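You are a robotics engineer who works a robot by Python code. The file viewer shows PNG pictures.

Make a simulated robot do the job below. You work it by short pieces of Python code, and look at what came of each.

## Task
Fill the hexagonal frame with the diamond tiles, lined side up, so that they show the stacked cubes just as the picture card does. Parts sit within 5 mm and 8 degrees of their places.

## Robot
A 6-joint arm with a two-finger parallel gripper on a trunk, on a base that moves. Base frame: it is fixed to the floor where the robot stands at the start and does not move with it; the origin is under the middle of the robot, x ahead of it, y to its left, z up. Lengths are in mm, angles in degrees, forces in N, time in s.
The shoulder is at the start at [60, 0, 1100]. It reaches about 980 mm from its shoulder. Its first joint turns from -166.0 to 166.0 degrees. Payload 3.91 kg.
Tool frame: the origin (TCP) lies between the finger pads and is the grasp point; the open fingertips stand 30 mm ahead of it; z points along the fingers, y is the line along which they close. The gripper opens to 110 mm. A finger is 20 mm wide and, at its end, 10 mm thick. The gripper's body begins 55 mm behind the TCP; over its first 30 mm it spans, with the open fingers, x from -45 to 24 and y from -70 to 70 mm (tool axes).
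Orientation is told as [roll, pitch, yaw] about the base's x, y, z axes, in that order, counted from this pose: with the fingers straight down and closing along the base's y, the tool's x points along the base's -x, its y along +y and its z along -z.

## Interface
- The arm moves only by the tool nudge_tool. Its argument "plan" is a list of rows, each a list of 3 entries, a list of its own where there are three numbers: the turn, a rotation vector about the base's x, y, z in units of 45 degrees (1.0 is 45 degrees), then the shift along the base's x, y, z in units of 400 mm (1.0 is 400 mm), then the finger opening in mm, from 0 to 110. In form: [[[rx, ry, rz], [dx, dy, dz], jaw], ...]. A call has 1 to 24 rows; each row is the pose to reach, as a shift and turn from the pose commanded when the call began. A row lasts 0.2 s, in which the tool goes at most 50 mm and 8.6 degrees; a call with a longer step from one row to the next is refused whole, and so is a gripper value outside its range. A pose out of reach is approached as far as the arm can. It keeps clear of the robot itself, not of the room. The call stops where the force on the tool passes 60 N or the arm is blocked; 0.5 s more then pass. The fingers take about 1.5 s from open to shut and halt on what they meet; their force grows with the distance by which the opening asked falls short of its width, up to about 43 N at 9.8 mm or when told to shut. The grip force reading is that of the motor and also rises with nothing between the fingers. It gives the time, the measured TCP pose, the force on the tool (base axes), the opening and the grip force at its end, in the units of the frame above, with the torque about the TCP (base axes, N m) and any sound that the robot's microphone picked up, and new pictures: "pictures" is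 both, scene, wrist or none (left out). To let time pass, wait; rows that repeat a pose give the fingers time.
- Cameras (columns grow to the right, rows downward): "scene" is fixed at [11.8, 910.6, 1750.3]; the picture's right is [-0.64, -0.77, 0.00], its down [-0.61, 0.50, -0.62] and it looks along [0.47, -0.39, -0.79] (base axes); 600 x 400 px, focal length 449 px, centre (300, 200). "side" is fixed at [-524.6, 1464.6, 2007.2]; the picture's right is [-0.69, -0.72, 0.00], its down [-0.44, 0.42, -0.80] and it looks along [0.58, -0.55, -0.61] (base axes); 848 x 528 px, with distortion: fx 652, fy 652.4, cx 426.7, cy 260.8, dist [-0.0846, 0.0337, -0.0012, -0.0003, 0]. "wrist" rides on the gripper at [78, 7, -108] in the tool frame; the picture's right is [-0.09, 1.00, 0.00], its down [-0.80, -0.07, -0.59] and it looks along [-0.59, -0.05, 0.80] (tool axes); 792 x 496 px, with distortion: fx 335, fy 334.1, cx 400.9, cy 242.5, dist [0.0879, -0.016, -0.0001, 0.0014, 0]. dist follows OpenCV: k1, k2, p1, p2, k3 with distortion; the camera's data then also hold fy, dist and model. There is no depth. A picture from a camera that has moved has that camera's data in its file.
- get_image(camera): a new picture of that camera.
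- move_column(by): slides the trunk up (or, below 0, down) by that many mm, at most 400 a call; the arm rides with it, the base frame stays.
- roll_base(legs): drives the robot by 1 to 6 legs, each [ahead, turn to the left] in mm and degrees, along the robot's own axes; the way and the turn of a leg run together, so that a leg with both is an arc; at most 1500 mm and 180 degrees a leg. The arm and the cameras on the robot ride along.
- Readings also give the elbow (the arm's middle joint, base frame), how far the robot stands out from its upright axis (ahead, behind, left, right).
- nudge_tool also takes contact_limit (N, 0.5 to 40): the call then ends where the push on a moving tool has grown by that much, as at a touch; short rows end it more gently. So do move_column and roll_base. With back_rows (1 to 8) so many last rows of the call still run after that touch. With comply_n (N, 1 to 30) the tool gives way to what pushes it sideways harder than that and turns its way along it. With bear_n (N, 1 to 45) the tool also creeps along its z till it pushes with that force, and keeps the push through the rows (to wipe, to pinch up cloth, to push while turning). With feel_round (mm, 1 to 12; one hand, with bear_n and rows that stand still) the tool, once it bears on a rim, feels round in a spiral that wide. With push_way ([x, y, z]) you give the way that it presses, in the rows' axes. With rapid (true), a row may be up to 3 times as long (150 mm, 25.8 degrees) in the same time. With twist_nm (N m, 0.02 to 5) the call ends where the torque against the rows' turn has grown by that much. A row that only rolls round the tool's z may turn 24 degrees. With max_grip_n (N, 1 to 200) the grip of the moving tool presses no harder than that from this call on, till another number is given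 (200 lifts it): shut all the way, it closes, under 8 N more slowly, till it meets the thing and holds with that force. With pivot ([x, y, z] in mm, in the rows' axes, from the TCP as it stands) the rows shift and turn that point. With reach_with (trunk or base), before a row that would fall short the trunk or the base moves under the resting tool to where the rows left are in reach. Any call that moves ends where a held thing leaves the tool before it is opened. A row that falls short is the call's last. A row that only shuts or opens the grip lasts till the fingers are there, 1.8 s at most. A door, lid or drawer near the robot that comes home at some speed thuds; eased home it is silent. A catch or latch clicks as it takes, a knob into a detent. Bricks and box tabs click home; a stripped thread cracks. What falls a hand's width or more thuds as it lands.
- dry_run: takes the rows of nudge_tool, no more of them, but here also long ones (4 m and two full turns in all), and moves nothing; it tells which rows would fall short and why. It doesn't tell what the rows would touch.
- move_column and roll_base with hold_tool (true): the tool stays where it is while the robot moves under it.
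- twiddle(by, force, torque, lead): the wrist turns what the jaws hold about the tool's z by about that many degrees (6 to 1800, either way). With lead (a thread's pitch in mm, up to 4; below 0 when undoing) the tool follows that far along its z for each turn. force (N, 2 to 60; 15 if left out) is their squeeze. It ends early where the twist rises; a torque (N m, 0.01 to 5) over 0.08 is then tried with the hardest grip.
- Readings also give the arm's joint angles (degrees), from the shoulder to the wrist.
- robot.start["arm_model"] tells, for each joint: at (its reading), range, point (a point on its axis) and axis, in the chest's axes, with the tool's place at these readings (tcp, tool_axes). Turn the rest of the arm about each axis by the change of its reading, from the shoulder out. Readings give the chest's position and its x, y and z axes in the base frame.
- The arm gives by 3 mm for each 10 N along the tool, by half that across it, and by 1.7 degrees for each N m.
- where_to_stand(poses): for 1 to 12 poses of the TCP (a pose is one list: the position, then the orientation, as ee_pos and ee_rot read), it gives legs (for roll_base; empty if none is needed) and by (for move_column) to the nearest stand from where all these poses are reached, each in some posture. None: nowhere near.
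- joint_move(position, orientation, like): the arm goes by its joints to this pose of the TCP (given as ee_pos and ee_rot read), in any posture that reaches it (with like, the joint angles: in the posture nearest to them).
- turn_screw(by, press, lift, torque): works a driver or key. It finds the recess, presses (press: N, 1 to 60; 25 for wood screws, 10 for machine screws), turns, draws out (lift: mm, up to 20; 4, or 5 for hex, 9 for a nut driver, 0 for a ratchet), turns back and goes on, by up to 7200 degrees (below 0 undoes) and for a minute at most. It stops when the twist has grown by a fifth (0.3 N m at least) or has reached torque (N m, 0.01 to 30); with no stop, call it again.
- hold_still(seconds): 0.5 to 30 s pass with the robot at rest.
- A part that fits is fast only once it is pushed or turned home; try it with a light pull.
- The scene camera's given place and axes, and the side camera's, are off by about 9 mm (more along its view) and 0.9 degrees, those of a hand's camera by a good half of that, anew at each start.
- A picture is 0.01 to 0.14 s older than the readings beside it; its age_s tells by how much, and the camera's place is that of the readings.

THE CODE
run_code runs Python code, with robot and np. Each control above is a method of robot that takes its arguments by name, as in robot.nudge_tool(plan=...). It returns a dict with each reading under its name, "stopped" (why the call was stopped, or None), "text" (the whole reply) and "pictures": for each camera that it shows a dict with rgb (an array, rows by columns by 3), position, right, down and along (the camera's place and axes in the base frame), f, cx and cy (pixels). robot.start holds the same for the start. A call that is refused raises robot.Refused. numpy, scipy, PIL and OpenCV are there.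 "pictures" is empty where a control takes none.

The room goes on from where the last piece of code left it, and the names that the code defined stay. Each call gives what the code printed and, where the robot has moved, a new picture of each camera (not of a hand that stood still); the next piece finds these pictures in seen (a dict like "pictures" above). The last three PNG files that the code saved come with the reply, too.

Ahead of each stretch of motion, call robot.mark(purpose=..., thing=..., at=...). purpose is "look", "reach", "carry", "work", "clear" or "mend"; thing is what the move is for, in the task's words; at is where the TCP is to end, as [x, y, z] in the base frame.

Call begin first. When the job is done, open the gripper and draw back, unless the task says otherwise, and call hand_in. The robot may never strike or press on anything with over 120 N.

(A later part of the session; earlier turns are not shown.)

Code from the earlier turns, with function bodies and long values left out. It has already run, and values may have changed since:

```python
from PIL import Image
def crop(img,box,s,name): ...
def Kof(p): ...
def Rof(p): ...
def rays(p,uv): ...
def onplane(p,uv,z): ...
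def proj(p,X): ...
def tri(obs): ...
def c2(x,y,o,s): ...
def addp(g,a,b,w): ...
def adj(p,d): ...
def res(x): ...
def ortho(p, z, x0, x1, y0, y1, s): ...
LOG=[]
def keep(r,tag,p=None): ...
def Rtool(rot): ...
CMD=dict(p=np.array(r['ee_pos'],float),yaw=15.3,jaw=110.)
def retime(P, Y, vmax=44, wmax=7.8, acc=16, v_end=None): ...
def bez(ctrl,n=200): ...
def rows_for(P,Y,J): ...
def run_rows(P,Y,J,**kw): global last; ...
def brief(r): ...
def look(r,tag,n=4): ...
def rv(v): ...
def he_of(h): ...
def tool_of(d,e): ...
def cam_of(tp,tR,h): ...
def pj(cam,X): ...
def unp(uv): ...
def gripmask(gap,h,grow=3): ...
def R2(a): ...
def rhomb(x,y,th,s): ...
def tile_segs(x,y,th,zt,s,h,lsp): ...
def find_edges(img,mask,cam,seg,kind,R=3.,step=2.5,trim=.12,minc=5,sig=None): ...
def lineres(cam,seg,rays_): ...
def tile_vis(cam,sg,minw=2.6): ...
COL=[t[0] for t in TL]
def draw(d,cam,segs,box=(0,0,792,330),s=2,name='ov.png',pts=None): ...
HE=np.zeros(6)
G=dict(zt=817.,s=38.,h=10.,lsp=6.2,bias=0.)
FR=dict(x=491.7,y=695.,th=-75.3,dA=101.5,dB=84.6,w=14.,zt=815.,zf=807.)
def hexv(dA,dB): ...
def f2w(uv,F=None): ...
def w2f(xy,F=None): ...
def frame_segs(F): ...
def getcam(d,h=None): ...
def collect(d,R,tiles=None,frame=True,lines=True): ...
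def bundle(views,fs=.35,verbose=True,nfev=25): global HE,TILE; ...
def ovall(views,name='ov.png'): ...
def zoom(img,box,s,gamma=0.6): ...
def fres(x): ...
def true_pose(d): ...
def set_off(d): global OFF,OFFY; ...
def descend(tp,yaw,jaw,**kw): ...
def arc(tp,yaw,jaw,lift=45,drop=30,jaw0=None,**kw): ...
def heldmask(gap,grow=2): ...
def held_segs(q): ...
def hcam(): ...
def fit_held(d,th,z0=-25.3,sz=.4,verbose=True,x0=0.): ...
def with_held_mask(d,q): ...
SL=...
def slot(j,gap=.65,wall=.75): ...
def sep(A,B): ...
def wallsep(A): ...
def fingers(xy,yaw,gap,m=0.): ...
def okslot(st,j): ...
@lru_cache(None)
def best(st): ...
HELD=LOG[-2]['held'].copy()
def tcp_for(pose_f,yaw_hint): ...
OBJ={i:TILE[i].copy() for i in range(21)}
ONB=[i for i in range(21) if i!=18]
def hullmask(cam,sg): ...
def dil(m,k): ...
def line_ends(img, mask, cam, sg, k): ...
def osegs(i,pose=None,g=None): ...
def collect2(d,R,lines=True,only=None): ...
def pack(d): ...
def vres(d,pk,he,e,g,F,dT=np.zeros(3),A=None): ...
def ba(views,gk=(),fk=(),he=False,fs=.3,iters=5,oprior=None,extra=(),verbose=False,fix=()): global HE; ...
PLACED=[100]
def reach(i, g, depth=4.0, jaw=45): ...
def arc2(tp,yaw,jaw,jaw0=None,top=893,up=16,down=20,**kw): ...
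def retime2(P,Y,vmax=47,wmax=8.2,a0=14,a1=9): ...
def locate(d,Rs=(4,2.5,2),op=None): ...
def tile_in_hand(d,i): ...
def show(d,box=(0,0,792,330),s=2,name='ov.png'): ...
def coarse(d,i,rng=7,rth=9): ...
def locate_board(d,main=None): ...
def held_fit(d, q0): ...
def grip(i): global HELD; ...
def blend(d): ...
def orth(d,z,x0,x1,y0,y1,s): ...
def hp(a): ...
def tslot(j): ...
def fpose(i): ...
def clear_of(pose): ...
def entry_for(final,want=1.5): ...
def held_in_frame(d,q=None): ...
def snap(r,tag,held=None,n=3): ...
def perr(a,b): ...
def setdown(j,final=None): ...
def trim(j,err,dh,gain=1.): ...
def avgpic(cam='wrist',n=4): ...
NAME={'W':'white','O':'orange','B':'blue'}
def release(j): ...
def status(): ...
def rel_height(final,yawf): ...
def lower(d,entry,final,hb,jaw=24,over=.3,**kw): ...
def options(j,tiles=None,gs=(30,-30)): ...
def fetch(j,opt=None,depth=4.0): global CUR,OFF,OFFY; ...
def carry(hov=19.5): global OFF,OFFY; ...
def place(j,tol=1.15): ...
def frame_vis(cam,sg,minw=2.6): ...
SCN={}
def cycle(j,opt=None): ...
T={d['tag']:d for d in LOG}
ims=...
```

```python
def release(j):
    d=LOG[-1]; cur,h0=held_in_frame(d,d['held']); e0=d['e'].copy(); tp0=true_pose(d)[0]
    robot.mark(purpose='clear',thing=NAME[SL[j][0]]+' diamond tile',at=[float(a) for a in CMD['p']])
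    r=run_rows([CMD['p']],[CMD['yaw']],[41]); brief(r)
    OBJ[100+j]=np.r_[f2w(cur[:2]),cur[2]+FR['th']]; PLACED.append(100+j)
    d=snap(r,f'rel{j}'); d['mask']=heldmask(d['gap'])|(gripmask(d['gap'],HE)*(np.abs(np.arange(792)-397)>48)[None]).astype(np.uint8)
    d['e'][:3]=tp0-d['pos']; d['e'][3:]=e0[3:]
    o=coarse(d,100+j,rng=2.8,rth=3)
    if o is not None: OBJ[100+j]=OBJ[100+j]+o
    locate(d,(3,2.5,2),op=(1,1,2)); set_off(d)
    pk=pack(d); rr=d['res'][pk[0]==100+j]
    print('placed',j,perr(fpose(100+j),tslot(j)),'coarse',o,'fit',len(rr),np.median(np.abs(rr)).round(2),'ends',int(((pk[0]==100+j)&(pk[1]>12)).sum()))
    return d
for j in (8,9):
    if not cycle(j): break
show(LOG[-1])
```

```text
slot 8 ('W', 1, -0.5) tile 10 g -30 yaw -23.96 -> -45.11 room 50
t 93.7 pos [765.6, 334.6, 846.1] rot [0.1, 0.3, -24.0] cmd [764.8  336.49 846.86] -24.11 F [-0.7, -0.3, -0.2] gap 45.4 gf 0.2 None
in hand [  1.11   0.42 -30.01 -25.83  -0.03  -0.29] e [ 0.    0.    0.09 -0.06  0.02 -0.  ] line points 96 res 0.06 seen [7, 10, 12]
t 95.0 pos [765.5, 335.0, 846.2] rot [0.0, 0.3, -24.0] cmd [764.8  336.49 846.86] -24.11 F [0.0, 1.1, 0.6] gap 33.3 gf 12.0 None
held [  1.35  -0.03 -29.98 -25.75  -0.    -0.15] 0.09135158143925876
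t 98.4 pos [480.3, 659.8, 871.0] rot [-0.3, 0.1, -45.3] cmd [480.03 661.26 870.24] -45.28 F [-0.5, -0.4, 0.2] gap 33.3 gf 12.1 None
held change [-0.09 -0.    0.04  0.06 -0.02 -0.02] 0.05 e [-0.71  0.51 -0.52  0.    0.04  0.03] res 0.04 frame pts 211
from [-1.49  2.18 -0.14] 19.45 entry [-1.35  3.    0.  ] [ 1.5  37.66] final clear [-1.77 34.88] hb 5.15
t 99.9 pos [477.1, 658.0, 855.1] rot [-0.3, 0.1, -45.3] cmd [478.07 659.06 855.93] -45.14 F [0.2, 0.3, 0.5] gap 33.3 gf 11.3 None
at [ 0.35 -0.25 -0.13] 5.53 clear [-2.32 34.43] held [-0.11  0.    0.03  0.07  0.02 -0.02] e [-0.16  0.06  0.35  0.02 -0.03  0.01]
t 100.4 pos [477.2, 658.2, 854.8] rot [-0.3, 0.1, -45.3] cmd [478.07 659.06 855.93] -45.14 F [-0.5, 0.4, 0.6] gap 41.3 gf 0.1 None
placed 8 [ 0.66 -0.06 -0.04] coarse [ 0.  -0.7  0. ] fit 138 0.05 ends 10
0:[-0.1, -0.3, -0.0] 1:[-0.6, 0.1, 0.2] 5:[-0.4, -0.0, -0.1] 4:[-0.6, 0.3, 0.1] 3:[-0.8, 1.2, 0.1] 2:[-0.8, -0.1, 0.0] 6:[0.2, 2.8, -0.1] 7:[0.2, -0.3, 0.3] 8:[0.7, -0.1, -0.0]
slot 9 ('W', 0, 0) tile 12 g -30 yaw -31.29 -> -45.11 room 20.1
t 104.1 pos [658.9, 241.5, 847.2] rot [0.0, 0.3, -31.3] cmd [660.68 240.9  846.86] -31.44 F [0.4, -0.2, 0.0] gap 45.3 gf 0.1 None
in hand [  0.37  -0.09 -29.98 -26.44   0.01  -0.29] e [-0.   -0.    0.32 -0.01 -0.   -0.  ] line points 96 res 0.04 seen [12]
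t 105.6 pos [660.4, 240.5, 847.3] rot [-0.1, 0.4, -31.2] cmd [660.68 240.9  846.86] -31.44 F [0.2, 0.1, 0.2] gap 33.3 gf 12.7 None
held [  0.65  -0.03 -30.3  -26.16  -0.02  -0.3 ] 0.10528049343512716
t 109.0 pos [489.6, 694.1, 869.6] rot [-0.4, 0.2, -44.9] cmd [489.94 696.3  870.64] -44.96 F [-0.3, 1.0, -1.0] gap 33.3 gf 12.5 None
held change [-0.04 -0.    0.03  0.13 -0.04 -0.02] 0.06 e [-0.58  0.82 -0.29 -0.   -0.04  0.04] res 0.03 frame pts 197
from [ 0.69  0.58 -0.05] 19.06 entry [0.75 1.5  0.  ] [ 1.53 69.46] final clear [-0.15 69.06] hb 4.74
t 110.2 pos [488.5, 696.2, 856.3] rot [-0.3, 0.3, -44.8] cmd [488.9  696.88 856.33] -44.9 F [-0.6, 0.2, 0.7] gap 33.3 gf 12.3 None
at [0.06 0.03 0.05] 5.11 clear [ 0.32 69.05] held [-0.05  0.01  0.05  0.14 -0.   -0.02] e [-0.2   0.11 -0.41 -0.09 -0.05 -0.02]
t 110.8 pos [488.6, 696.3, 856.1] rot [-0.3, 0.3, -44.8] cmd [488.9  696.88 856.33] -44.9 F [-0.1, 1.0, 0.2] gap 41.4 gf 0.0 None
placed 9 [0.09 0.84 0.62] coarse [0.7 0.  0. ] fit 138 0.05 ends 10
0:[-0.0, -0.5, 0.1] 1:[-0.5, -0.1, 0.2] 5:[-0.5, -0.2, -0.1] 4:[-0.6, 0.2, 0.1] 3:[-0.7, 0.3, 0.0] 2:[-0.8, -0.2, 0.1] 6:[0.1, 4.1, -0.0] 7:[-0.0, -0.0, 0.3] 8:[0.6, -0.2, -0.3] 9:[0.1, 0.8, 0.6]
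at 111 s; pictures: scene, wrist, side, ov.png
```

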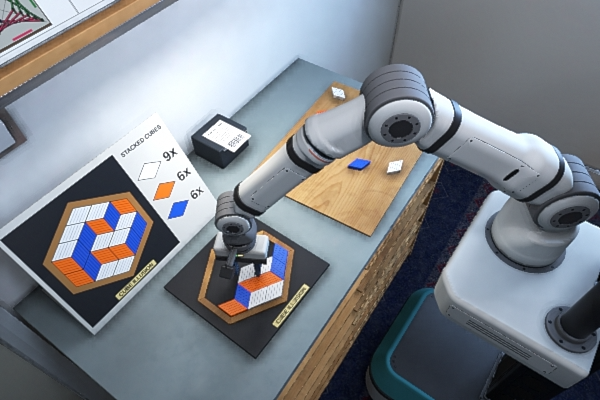

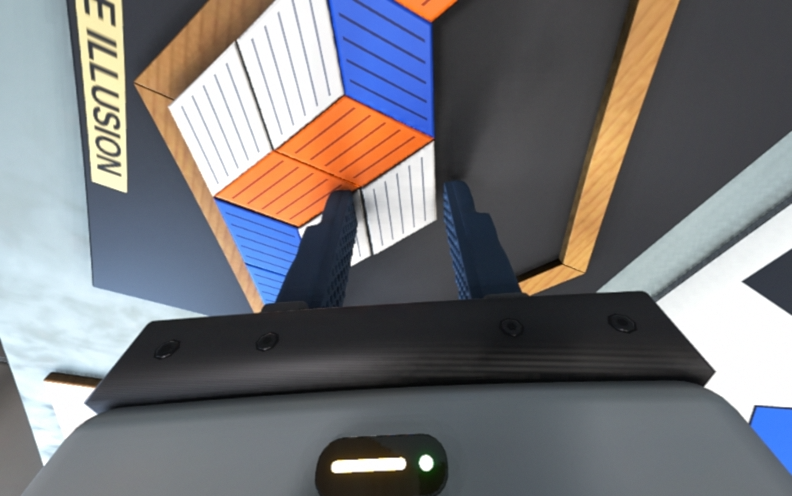

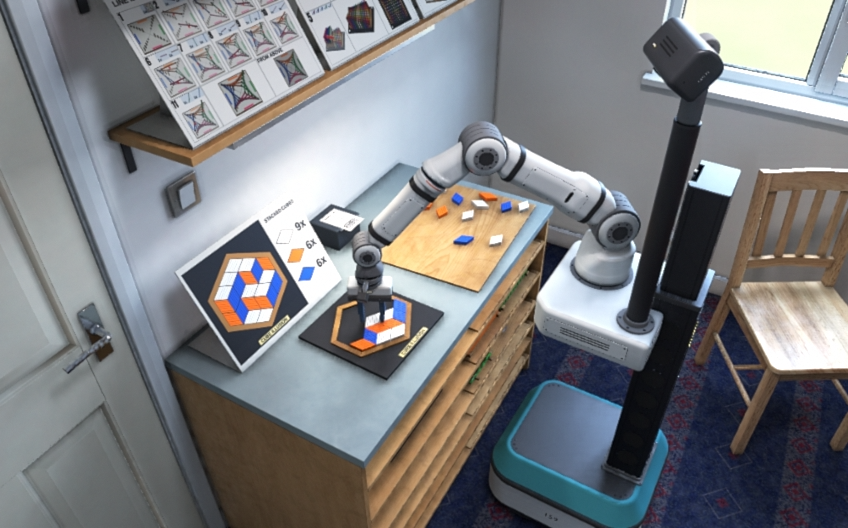

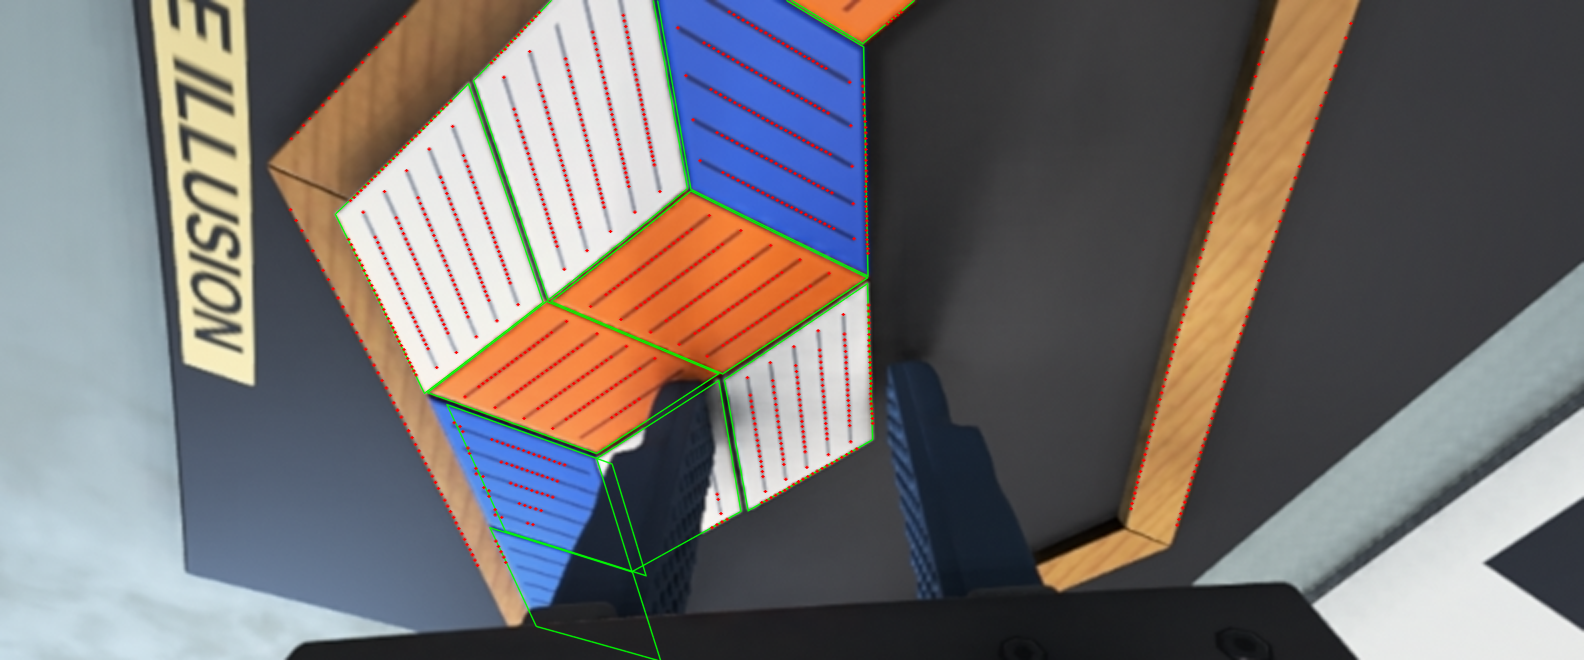

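```python
def setnom(j,off=(0,0,0)):
    p=tslot(j)+off; OBJ[100+j]=np.r_[f2w(p[:2]),p[2]+FR['th']]
setnom(6,(-.2,0,0)); locate(LOG[-1],(2.5,2),op=(.8,.8,1)); status()
def unjam(extra=None):
    # estimates that overlap a neighbour cannot be right: the tile was pushed, so restart it from its place
    for i in PLACED:
        A=rhomb(*fpose(i),G['s']); e=perr(fpose(i),tslot(i-100))
        others=[rhomb(*fpose(k),G['s']) for k in PLACED if k!=i and np.linalg.norm(fpose(k)[:2]-fpose(i)[:2])<70]+([] if extra is None else [rhomb(*extra,G['s'])])
        if np.hypot(*e[:2])>.9 and min([sep(A,B) for B in others]+[9])<-.5: setnom(i-100,e*.15)
def setdown(j,final=None):
    d=LOG[-1]; final=tslot(j) if final is None else final; entry,cl=entry_for(final); cur,h0=held_in_frame(d)
    hb=rel_height(final,final[2]-HELD[2]); print('from',perr(cur,final),round(h0,2),'entry',entry-final,np.array(cl),'final clear',np.array(clear_of(final)),'hb',round(hb,2))
    assert min(cl)>.45
    r=lower(d,entry,final,hb); brief(r); unjam(final)
    d=snap(r,f'down{j}',HELD); locate(d,(3,2.5,2)); q=held_fit(d,HELD); cur,h0=held_in_frame(d,q)
    print('at',perr(cur,final),round(h0,2),'clear',np.array(clear_of(cur)),'held',q-HELD,'e',d['e'])
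    return perr(cur,final),h0-hb,r
for j in (10,11):
    if not cycle(j): break
show(LOG[-1])
```

```text
0:[-0.0, -0.5, 0.1] 1:[-0.6, -0.0, 0.2] 5:[-0.5, -0.2, -0.1] 4:[-0.6, 0.2, 0.1] 3:[-0.8, 0.3, 0.0] 2:[-0.8, -0.2, 0.1] 6:[0.1, -0.2, -0.1] 7:[-0.0, -0.0, 0.2] 8:[0.5, -0.2, -0.4] 9:[0.1, 0.8, 0.6]
slot 10 ('W', 2, 0) tile 15 g -30 yaw -55.78 -> -45.11 room 37.5
t 114.7 pos [507.4, 183.3, 844.9] rot [0.0, 0.2, -56.0] cmd [507.57 183.58 846.86] -55.93 F [0.1, 0.6, 0.6] gap 45.4 gf 0.1 None
in hand [  0.01   0.35 -30.01 -25.73  -0.04  -0.16] e [-0.01  0.    0.41 -0.01 -0.06  0.  ] line points 96 res 0.07 seen [14, 15]
t 116.1 pos [507.7, 183.4, 845.2] rot [0.0, 0.2, -56.0] cmd [507.57 183.58 846.86] -55.93 F [0.2, -0.1, 0.8] gap 33.2 gf 12.6 None
held [ -0.19  -0.01 -29.96 -25.79  -0.03  -0.12] 0.0983243000951314
t 119.5 pos [508.9, 629.9, 871.1] rot [-0.1, 0.0, -45.2] cmd [508.63 629.93 870.27] -45.3 F [-0.2, -0.3, 0.1] gap 33.2 gf 12.6 None
held change [ 0.07 -0.   -0.01 -0.07  0.01  0.07] 0.05 e [-0.77  0.42 -0.23 -0.08  0.11  0.1 ] res 0.04 frame pts 195
from [0.21 1.41 0.05] 19.77 entry [0.75 2.25 0.  ] [1.54 1.38] final clear [0.15 2.13] hb 5.11
t 120.9 pos [506.6, 629.2, 856.7] rot [0.0, 0.0, -45.2] cmd [506.92 629.79 855.62] -45.35 F [0.1, 0.7, 0.5] gap 33.2 gf 12.8 None
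at [ 0.62 -0.03  0.05] 4.96 clear [0.33 1.51] held [ 0.04  0.   -0.02 -0.06  0.01  0.08] e [-0.2  -0.   -0.41 -0.13  0.11  0.11]
t 121.5 pos [506.7, 629.4, 856.6] rot [0.0, 0.0, -45.2] cmd [506.92 629.79 855.62] -45.35 F [0.2, 0.3, 0.6] gap 41.1 gf 0.1 None
placed 10 [ 0.61  0.4  -0.26] coarse [ 0.7 -0.7  0. ] fit 139 0.05 ends 10
0:[-0.1, -0.4, 0.2] 1:[-0.6, -0.0, 0.2] 5:[-0.5, -0.2, -0.1] 4:[-0.6, 0.2, 0.1] 3:[-0.8, 0.3, 0.0] 2:[-0.9, -0.1, -0.0] 6:[0.1, -0.2, -0.1] 7:[-0.0, -0.3, 0.2] 8:[0.7, -0.1, -0.1] 9:[0.1, 0.9, 0.5] 10:[0.6, 0.4, -0.3]
slot 11 ('O', -2.5, 0.25) tile 7 g -30 yaw -32.97 -> 74.89 room 20.4
t 125.4 pos [738.4, 190.5, 846.0] rot [-0.1, 0.1, -32.9] cmd [738.   191.26 846.86] -33.12 F [-0.4, -0.2, 0.3] gap 45.1 gf 0.1 None
in hand [ -0.39  -0.02 -30.09 -25.04   0.18  -0.07] e [-0.   -0.01 -0.66 -0.09  0.01  0.  ] line points 96 res 0.04 seen [2, 3, 7, 8]
t 126.7 pos [738.3, 191.0, 846.5] rot [-0.2, 0.1, -32.9] cmd [738.   191.26 846.86] -33.12 F [-0.3, 0.6, 0.7] gap 33.2 gf 12.0 None
held [ -0.89  -0.03 -30.01 -25.06   0.18  -0.01] 0.05734279815693452
t 131.1 pos [478.1, 782.9, 870.7] rot [-0.2, 0.0, 74.7] cmd [477.52 783.04 869.55] 74.75 F [-0.4, -0.1, -0.2] gap 33.2 gf 12.7 None
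held change [-0.06 -0.    0.04  0.01 -0.   -0.09] 0.05 e [-0.16  0.07 -0.9   0.03 -0.02 -0.  ] res 0.05 frame pts 175
from [-0.46  1.31 -0.2 ] 19.21 entry [-0.3   1.35  0.  ] [1.53 1.61] final clear [0.22 1.91] hb 5.84
t 132.4 pos [477.1, 781.4, 855.3] rot [-0.2, 0.1, 75.2] cmd [476.11 782.12 856.18] 74.95 F [0.8, -1.5, 0.1] gap 33.2 gf 13.0 None
at [ 0.55 -0.21  0.33] 5.82 clear [0.33 2.29] held [-0.05 -0.    0.04 -0.01  0.01 -0.07] e [-0.1  -0.1  -0.2   0.06 -0.04 -0.02]
t 132.9 pos [476.4, 781.1, 855.5] rot [-0.2, 0.1, 75.2] cmd [476.11 782.12 856.18] 74.95 F [0.9, 0.2, 2.4] gap 41.3 gf 0.0 None
placed 11 [ 2.35  0.42 -1.74] coarse [ 1.4 -0.7 -1.5] fit 188 0.07 ends 10
0:[-0.1, -0.4, 0.2] 1:[0.1, -0.4, 0.1] 5:[-0.1, -0.3, 0.0] 4:[0.1, -0.6, 0.0] 3:[-0.1, 0.3, -0.1] 2:[-0.9, -0.1, -0.0] 6:[0.1, -0.2, -0.1] 7:[-0.0, -0.3, 0.2] 8:[0.7, -0.1, -0.1] 9:[-0.0, 1.0, 0.6] 10:[0.6, 0.4, -0.3] 11:[2.4, 0.4, -1.7]
at 133 s; pictures: scene, wrist, side, ov.png
```

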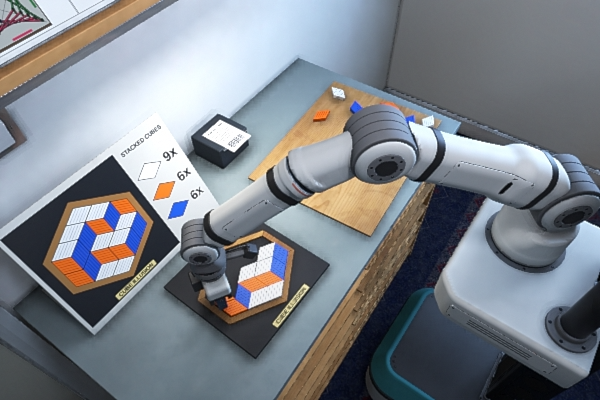

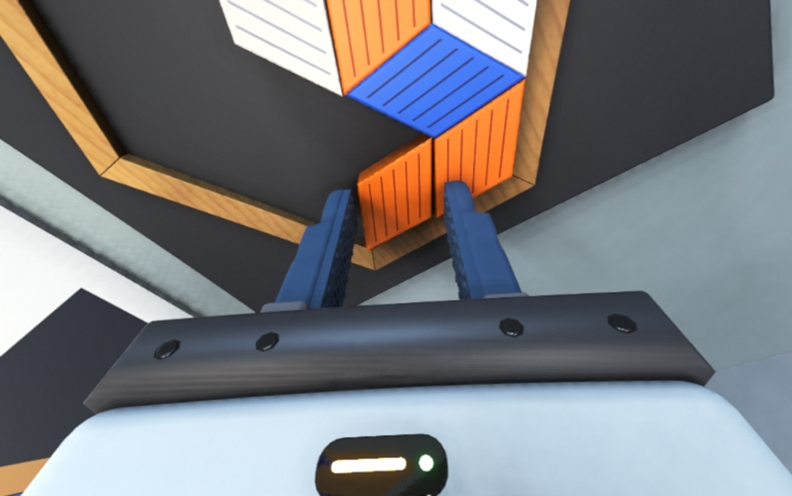

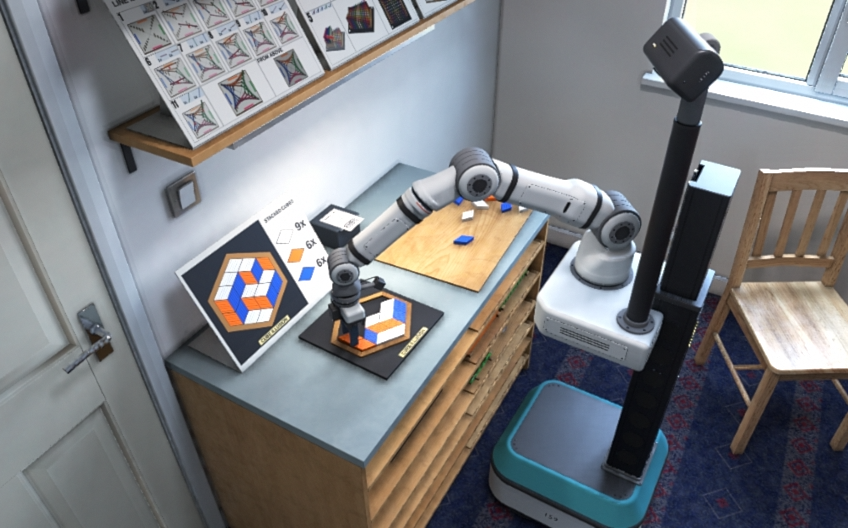

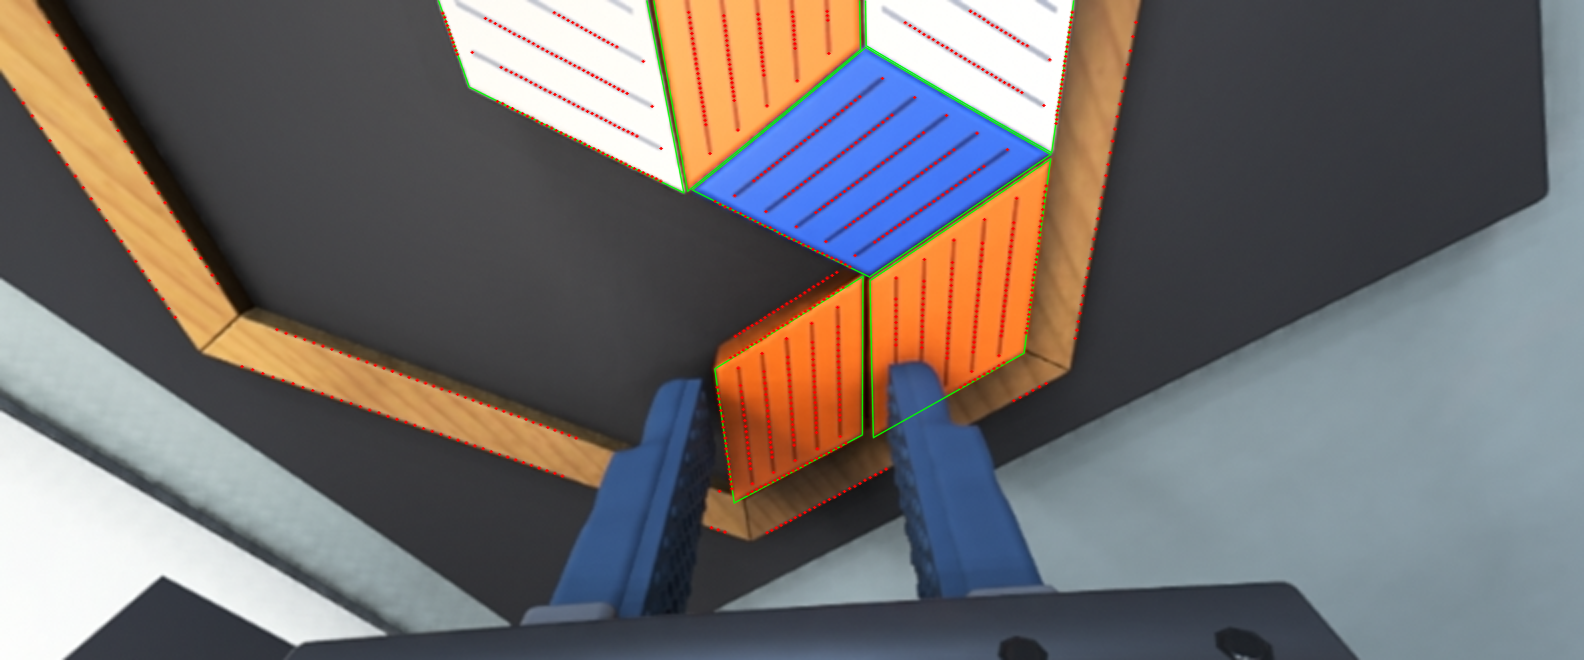

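```python
def rel_height(final,yawf):
    free=not any(sep(f_,rhomb(*fpose(i),G['s']))<2.5 for f_ in fingers(final[:2]-R2(yawf)@HELD[:2],yawf,41,.3) for i in PLACED)
    return 0.6 if free else 30+HELD[3]+.55
def entry_for(final,want=1.5):
    nb=[rhomb(*fpose(i),G['s']) for i in PLACED if np.linalg.norm(fpose(i)[:2]-final[:2])<75]; A0=rhomb(*final,G['s'])
    def val(a,b):
        A=A0+[a,b]; c=min([sep(A,B) for B in nb]+[9]); w=wallsep(A).min(); return (min(c,w+.15,want)-.08*np.hypot(a,b),a,b,c,w)
    b_=max(val(a,b) for a in np.arange(-5,5.1,.5) for b in np.arange(-1.5,6.1,.5))
    b_=max(val(b_[1]+a,b_[2]+b) for a in np.arange(-.6,.61,.1) for b in np.arange(-.6,.61,.1))
    return final+[b_[1],b_[2],0],b_[3:]
def cycle(j,opt=None):
    fetch(j,opt,depth=3.55); carry(); return place(j)
print(options(12)[:3])
for j in (12,13):
    if not cycle(j): break
show(LOG[-1])
```

```text
[(np.float64(26.8), 14, -30, np.float64(94.44), np.float64(14.89), 50), (np.float64(27.6), 14, 30, np.float64(34.44), np.float64(-45.11), 50), (np.float64(34.5), 14, 30, np.float64(34.44), np.float64(134.89), 50)]
slot 12 ('B', -1.5, 0.25) tile 14 g -30 yaw 94.44 -> 14.89 room 50
t 136.6 pos [579.4, 251.2, 848.7] rot [-0.1, 0.2, 94.6] cmd [579.38 253.25 847.31] 94.29 F [-0.3, 0.3, -0.4] gap 45.0 gf 0.1 None
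in hand [  0.69   0.03 -30.07 -27.19   0.09  -0.17] e [ 0.   -0.    0.25  0.03  0.01 -0.  ] line points 96 res 0.04 seen [14]
t 138.2 pos [579.6, 251.4, 848.7] rot [0.0, 0.2, 94.6] cmd [579.38 253.25 847.31] 94.29 F [-0.2, 0.1, 0.1] gap 33.4 gf 12.9 None
held [  0.64  -0.02 -30.06 -27.15   0.07  -0.11] 0.05982656829286463
t 142.0 pos [487.7, 745.2, 871.0] rot [-0.2, 0.0, 15.1] cmd [489.34 745.72 871.64] 14.8 F [0.2, 0.3, 0.2] gap 33.4 gf 11.9 None
held change [ 0.11 -0.01 -0.01  0.   -0.01  0.01] 0.06 e [ 0.06  0.73 -1.04  0.1   0.01 -0.01] res 0.04 frame pts 268
from [3.06 3.73 0.13] 18.44 entry [3.8 4.  0. ] [ 1.49 35.39] final clear [-2.21 35.11] hb 3.4
t 143.5 pos [484.9, 747.8, 856.7] rot [-0.1, 0.0, 14.6] cmd [484.68 747.87 856.59] 14.67 F [0.2, 0.4, -0.1] gap 33.4 gf 12.4 None
at [ 0.67 -0.07 -0.36] 3.85 clear [ 0.09 35.38] held [ 0.05 -0.01  0.01  0.04  0.01 -0.08] e [-0.26 -0.27 -0.89  0.02  0.03 -0.01]
t 144.0 pos [484.9, 747.9, 856.7] rot [-0.1, 0.0, 14.6] cmd [484.68 747.87 856.59] 14.67 F [-1.3, 0.1, -0.2] gap 41.1 gf 0.0 None
placed 12 [ 0.61 -0.24 -0.27] coarse [0. 0. 0.] fit 135 0.04 ends 10
0:[0.1, -0.3, -0.2] 1:[0.3, -0.3, 0.0] 5:[-0.1, -0.2, -0.0] 4:[0.4, -0.5, -0.0] 3:[0.3, -0.4, -0.1] 2:[0.2, -0.1, -0.0] 6:[0.3, -0.1, -0.1] 7:[0.2, -0.2, 0.0] 8:[0.8, 0.0, -0.1] 9:[0.4, 0.7, 1.4] 10:[0.7, 0.5, -0.3] 11:[-0.0, -0.4, -0.0] 12:[0.6, -0.2, -0.3]
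slot 13 ('B', -0.5, 0.75) tile 1 g -30 yaw -5.13 -> 14.89 room 28.4
t 148.5 pos [754.2, 101.0, 846.9] rot [0.1, 0.2, -5.2] cmd [754.49 101.74 847.31] -5.28 F [0.2, 0.3, -0.2] gap 45.3 gf 0.1 None
in hand [  2.94  -2.46 -31.68 -25.94  -0.08  -0.21] e [ 0.   -0.01 -0.36 -0.02  0.01  0.  ] line points 94 res 0.04 seen [1, 2, 6]
t 149.9 pos [755.0, 100.4, 846.9] rot [0.0, 0.2, -5.2] cmd [754.49 101.74 847.31] -5.28 F [-1.2, -0.3, 0.8] gap 33.5 gf 11.8 None
held [  2.87  -0.01 -30.15 -25.93  -0.03  -0.19] 0.061621027396568696
t 154.3 pos [513.1, 717.6, 870.3] rot [0.0, 0.3, 15.2] cmd [513.5  718.73 870.41] 14.89 F [0.7, -0.4, 0.0] gap 33.5 gf 12.7 None
held change [ 0.07 -0.01 -0.04 -0.06  0.04  0.03] 0.06 e [-0.1  -0.57 -0.05 -0.03  0.03 -0.  ] res 0.04 frame pts 275
from [2.65 2.32 0.15] 19.6 entry [1.7 3.  0. ] [ 1.5  33.73] final clear [-0.24 36.96] hb 4.62
t 155.9 pos [510.6, 720.5, 855.4] rot [0.1, 0.2, 14.5] cmd [510.28 720.77 855.44] 14.74 F [1.1, -0.2, 2.7] gap 33.5 gf 12.2 None
at [-0.24  0.56 -0.39] 4.78 clear [ 0.32 36.29] held [ 0.02 -0.   -0.02 -0.04  0.03 -0.02] e [ 0.29 -0.6   0.11 -0.06 -0.08  0.17]
t 156.4 pos [510.6, 720.8, 855.4] rot [0.2, 0.2, 14.5] cmd [510.28 720.77 855.44] 14.74 F [1.0, -0.3, 2.6] gap 41.4 gf 0.1 None
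placed 13 [-0.3   0.42 -0.4 ] coarse [-1.4 -1.4  1.5] fit 134 0.04 ends 10
0:[0.1, -0.3, -0.2] 1:[0.3, -0.3, 0.0] 5:[-0.7, -0.1, -0.0] 4:[0.1, -0.7, -0.3] 3:[0.1, -0.8, 0.1] 2:[-0.0, -0.3, -0.0] 6:[0.1, -0.3, -0.1] 7:[0.0, -0.3, -0.0] 8:[0.6, -0.2, 0.4] 9:[1.3, 0.5, 0.5] 10:[0.6, 0.3, -0.1] 11:[-0.6, -0.3, 0.0] 12:[-0.8, -1.3, -0.1] 13:[-0.3, 0.4, -0.4]
at 156 s; pictures: scene, wrist, side, ov.png
```

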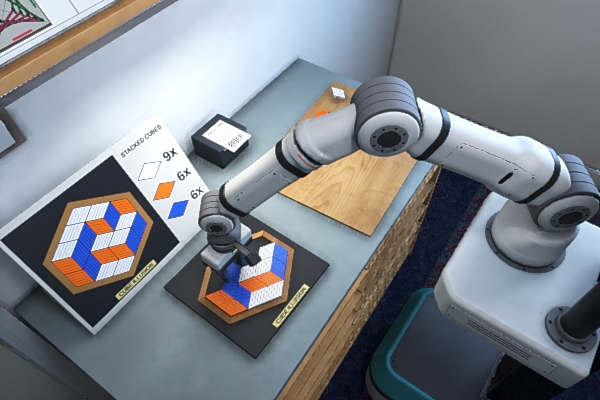

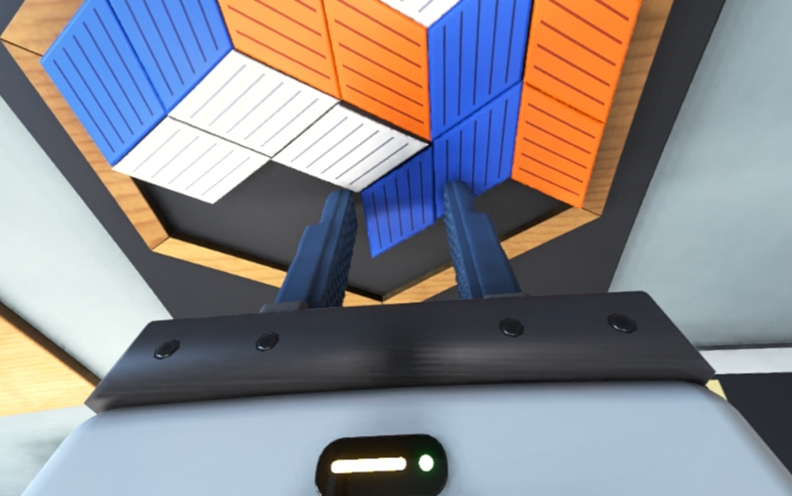

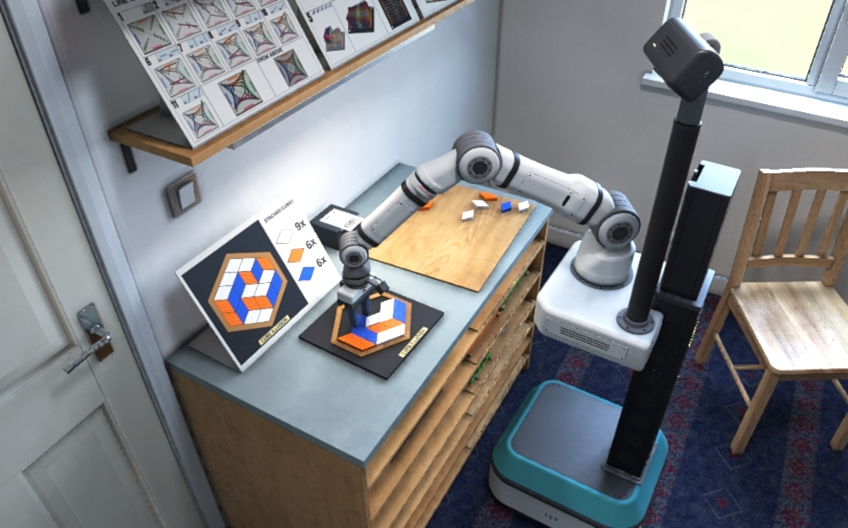

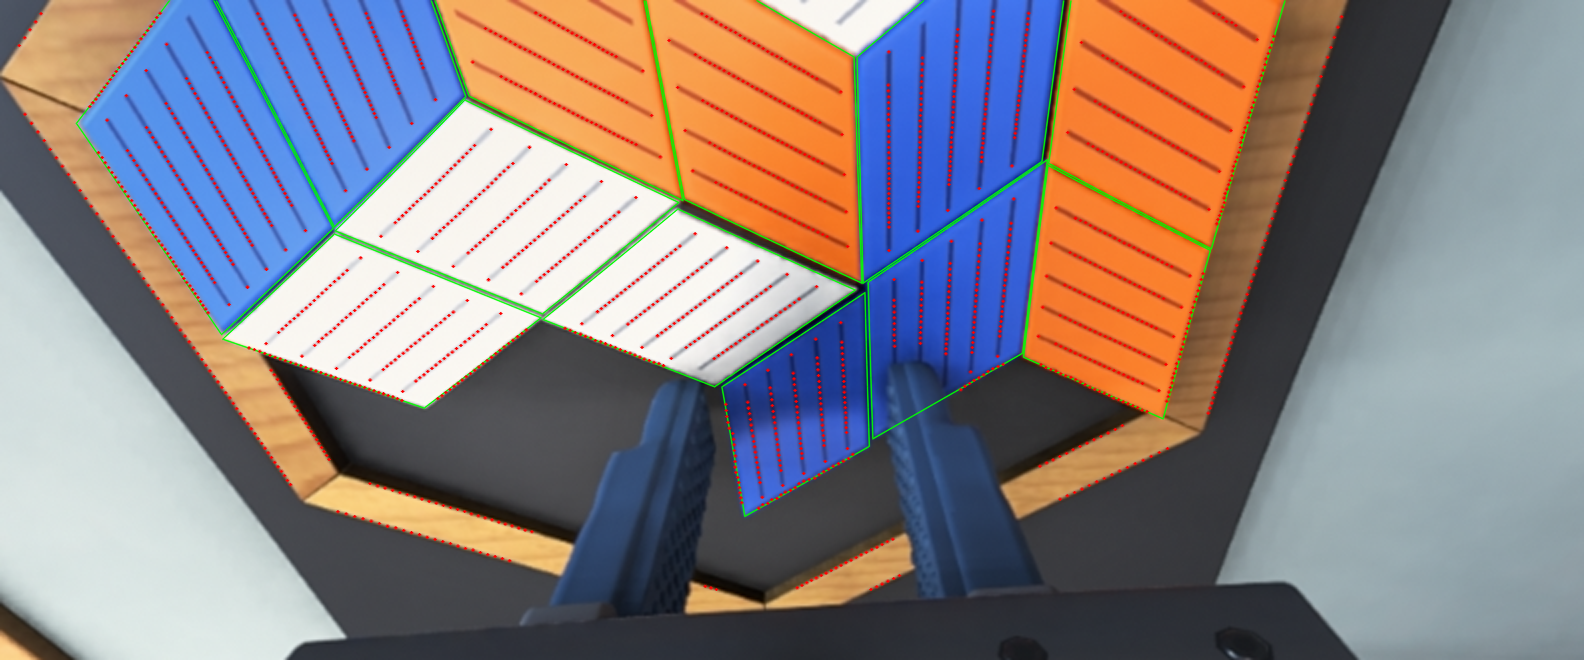

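```python
def rel_height(final,yawf):
    free=not any(sep(f_,rhomb(*fpose(i),G['s']))<2.5 for f_ in fingers(final[:2]-R2(yawf)@HELD[:2],yawf,41,.3) for i in PLACED)
    return 0.6 if free else 30+HELD[3]+1.0
for i in ONB: print(i,COL[i],OBJ[i],OBJ[i]-SCN[i])
print(options(14)[:4])
for j in (14,15):
    if not cycle(j): break
show(LOG[-1])
```

```text
0 W [847.45  94.52  -2.97] [0. 0. 0.]
2 O [694.68  12.26  19.18] [-0.39 -1.24 -0.25]
3 W [680.6   67.76  12.75] [ 0.   -2.14  0.52]
4 B [611.2   15.69 -74.3 ] [ 0.69 -1.83 -0.31]
5 W [572.03 -26.73 -73.36] [-0.4  -0.28  0.2 ]
6 O [801.72 203.87 -90.36] [ 0.38 -0.84 -1.14]
8 W [662.91 146.42 -80.16] [ 0.09 -1.37 -0.24]
[(np.float64(28.1), 6, 30, np.float64(59.64), np.float64(14.89), 50), (np.float64(32.4), 2, 30, np.float64(-10.82), np.float64(14.89), np.float64(6.1)), (np.float64(32.8), 2, -30, np.float64(49.18), np.float64(74.89), np.float64(9.8)), (np.float64(40.4), 6, -30, np.float64(-60.36), np.float64(74.89), 50)]
slot 14 ('O', 0.5, 0.75) tile 6 g 30 yaw 59.64 -> 14.89 room 50
t 160.6 pos [800.7, 202.5, 847.8] rot [0.0, 0.3, 59.4] cmd [801.82 204.47 847.31] 59.49 F [0.3, 0.6, 0.9] gap 45.3 gf 0.1 None
in hand [  0.3   -0.37  30.2  -26.02  -0.09  -0.25] e [ 0.01 -0.01 -0.61  0.09  0.05  0.  ] line points 107 res 0.03 seen [0, 6]
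t 162.0 pos [801.8, 203.6, 846.9] rot [0.0, 0.3, 59.4] cmd [801.82 204.47 847.31] 59.49 F [0.7, -0.8, 0.8] gap 33.5 gf 12.0 None
held [ -0.41   0.04  29.95 -26.14  -0.03  -0.15] 0.04943162970848132
t 166.1 pos [522.1, 685.1, 870.5] rot [0.0, 0.0, 14.8] cmd [524.36 686.72 870.62] 14.8 F [-0.6, 0.2, -0.3] gap 33.5 gf 13.0 None
held change [ 0.08 -0.04  0.   -0.05  0.04  0.06] 0.04 e [-0.47 -0.04 -0.14 -0.06  0.01 -0.01] res 0.04 frame pts 274
from [ 1.56  0.6  -0.15] 19.53 entry [1.  1.7 0. ] [ 1.52 34.98] final clear [-0.45 36.96] hb 4.86
t 167.3 pos [523.9, 687.2, 856.2] rot [0.0, 0.0, 14.8] cmd [523.1  688.16 855.96] 14.95 F [-0.1, -0.8, 0.6] gap 33.5 gf 12.3 None
at [-0.28  0.82 -0.16] 4.52 clear [ 0.2 36.3] held [ 0.08 -0.03 -0.02 -0.04  0.02  0.06] e [-0.62  0.13 -0.56 -0.04 -0.01  0.01]
t 168.0 pos [523.6, 687.1, 856.2] rot [0.0, 0.1, 15.3] cmd [523.1  688.16 855.96] 14.95 F [0.2, -0.8, 1.0] gap 41.2 gf 0.1 None
placed 14 [0.62 0.19 0.22] coarse [-0.7 -1.4  0. ] fit 151 0.04 ends 10
0:[0.1, -0.3, -0.2] 1:[0.3, -0.3, 0.0] 5:[-0.6, -0.2, -0.0] 4:[0.1, -0.6, -0.2] 3:[0.1, -0.7, 0.1] 2:[-0.0, -0.2, 0.0] 6:[0.1, -0.1, 0.1] 7:[-0.0, -0.2, 0.0] 8:[0.6, -0.0, 0.4] 9:[0.9, -0.0, 0.5] 10:[0.5, 0.5, 0.0] 11:[-0.7, -0.3, 0.1] 12:[-1.0, -1.3, 0.0] 13:[-1.1, 0.1, 0.1] 14:[0.6, 0.2, 0.2]
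slot 15 ('B', 1.5, 0.75) tile 4 g -30 yaw -44.3 -> 14.89 room 8.2
t 172.4 pos [610.2, 15.5, 847.1] rot [0.0, 0.2, -44.4] cmd [611.3   16.29 847.31] -44.45 F [0.2, 0.4, -0.6] gap 45.2 gf 0.0 None
in hand [  0.09  -0.3  -29.9  -26.5    0.01  -0.18] e [ 0.    0.    0.11 -0.02 -0.01  0.  ] line points 96 res 0.03 seen [3, 4, 5]
t 173.8 pos [610.3, 16.6, 848.6] rot [-0.1, 0.2, -44.4] cmd [611.3   16.29 847.31] -44.45 F [-0.2, -0.6, 0.8] gap 33.4 gf 12.3 None
held [  0.83  -0.01 -30.22 -26.65   0.07  -0.04] 0.06646801731582058
t 178.1 pos [531.6, 651.9, 871.1] rot [-0.3, 0.3, 14.9] cmd [531.56 653.31 871.14] 14.96 F [-0.8, 0.0, 0.2] gap 33.4 gf 12.1 None
held change [ 0.16 -0.01 -0.01 -0.14  0.03  0.1 ] 0.05 e [ 0.35  0.36 -0.54 -0.05 -0.14 -0.01] res 0.03 frame pts 224
from [ 1.71  1.79 -0.22] 19.16 entry [1.3 1.6 0. ] [1.06 0.96] final clear [-0.24  3.  ] hb 4.35
t 179.3 pos [529.1, 653.8, 855.7] rot [-0.2, 0.1, 15.4] cmd [529.11 654.63 856.33] 15.18 F [1.0, -0.6, 0.5] gap 33.4 gf 13.0 None
at [-0.28 -0.76  0.28] 4.1 clear [0.18 3.8 ] held [ 0.13 -0.01 -0.   -0.12  0.01  0.04] e [-0.3   0.05 -0.46 -0.15  0.   -0.  ]
t 179.9 pos [528.8, 653.6, 857.4] rot [-0.2, 0.1, 15.3] cmd [529.11 654.63 856.33] 15.18 F [0.7, -0.2, -1.1] gap 41.3 gf 0.0 None
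placed 15 [-0.03  0.59 -0.47] coarse [-0.7 -0.7  0. ] fit 135 0.04 ends 10
0:[0.1, -0.3, -0.2] 1:[0.3, -0.3, 0.0] 5:[-0.8, -0.1, -0.8] 4:[0.1, -0.7, -0.2] 3:[0.1, -0.7, 0.1] 2:[-0.0, -0.2, 0.0] 6:[0.1, -0.2, 0.0] 7:[-0.0, -0.3, 0.0] 8:[0.6, -0.2, 0.1] 9:[0.1, -0.5, -0.3] 10:[0.8, -0.0, 0.1] 11:[-0.7, -0.3, 0.1] 12:[-1.0, -1.3, 0.1] 13:[-1.2, 0.0, 0.1] 14:[-0.3, -0.0, 0.2] 15:[-0.0, 0.6, -0.5]
at 180 s; pictures: scene, wrist, side, ov.png
```

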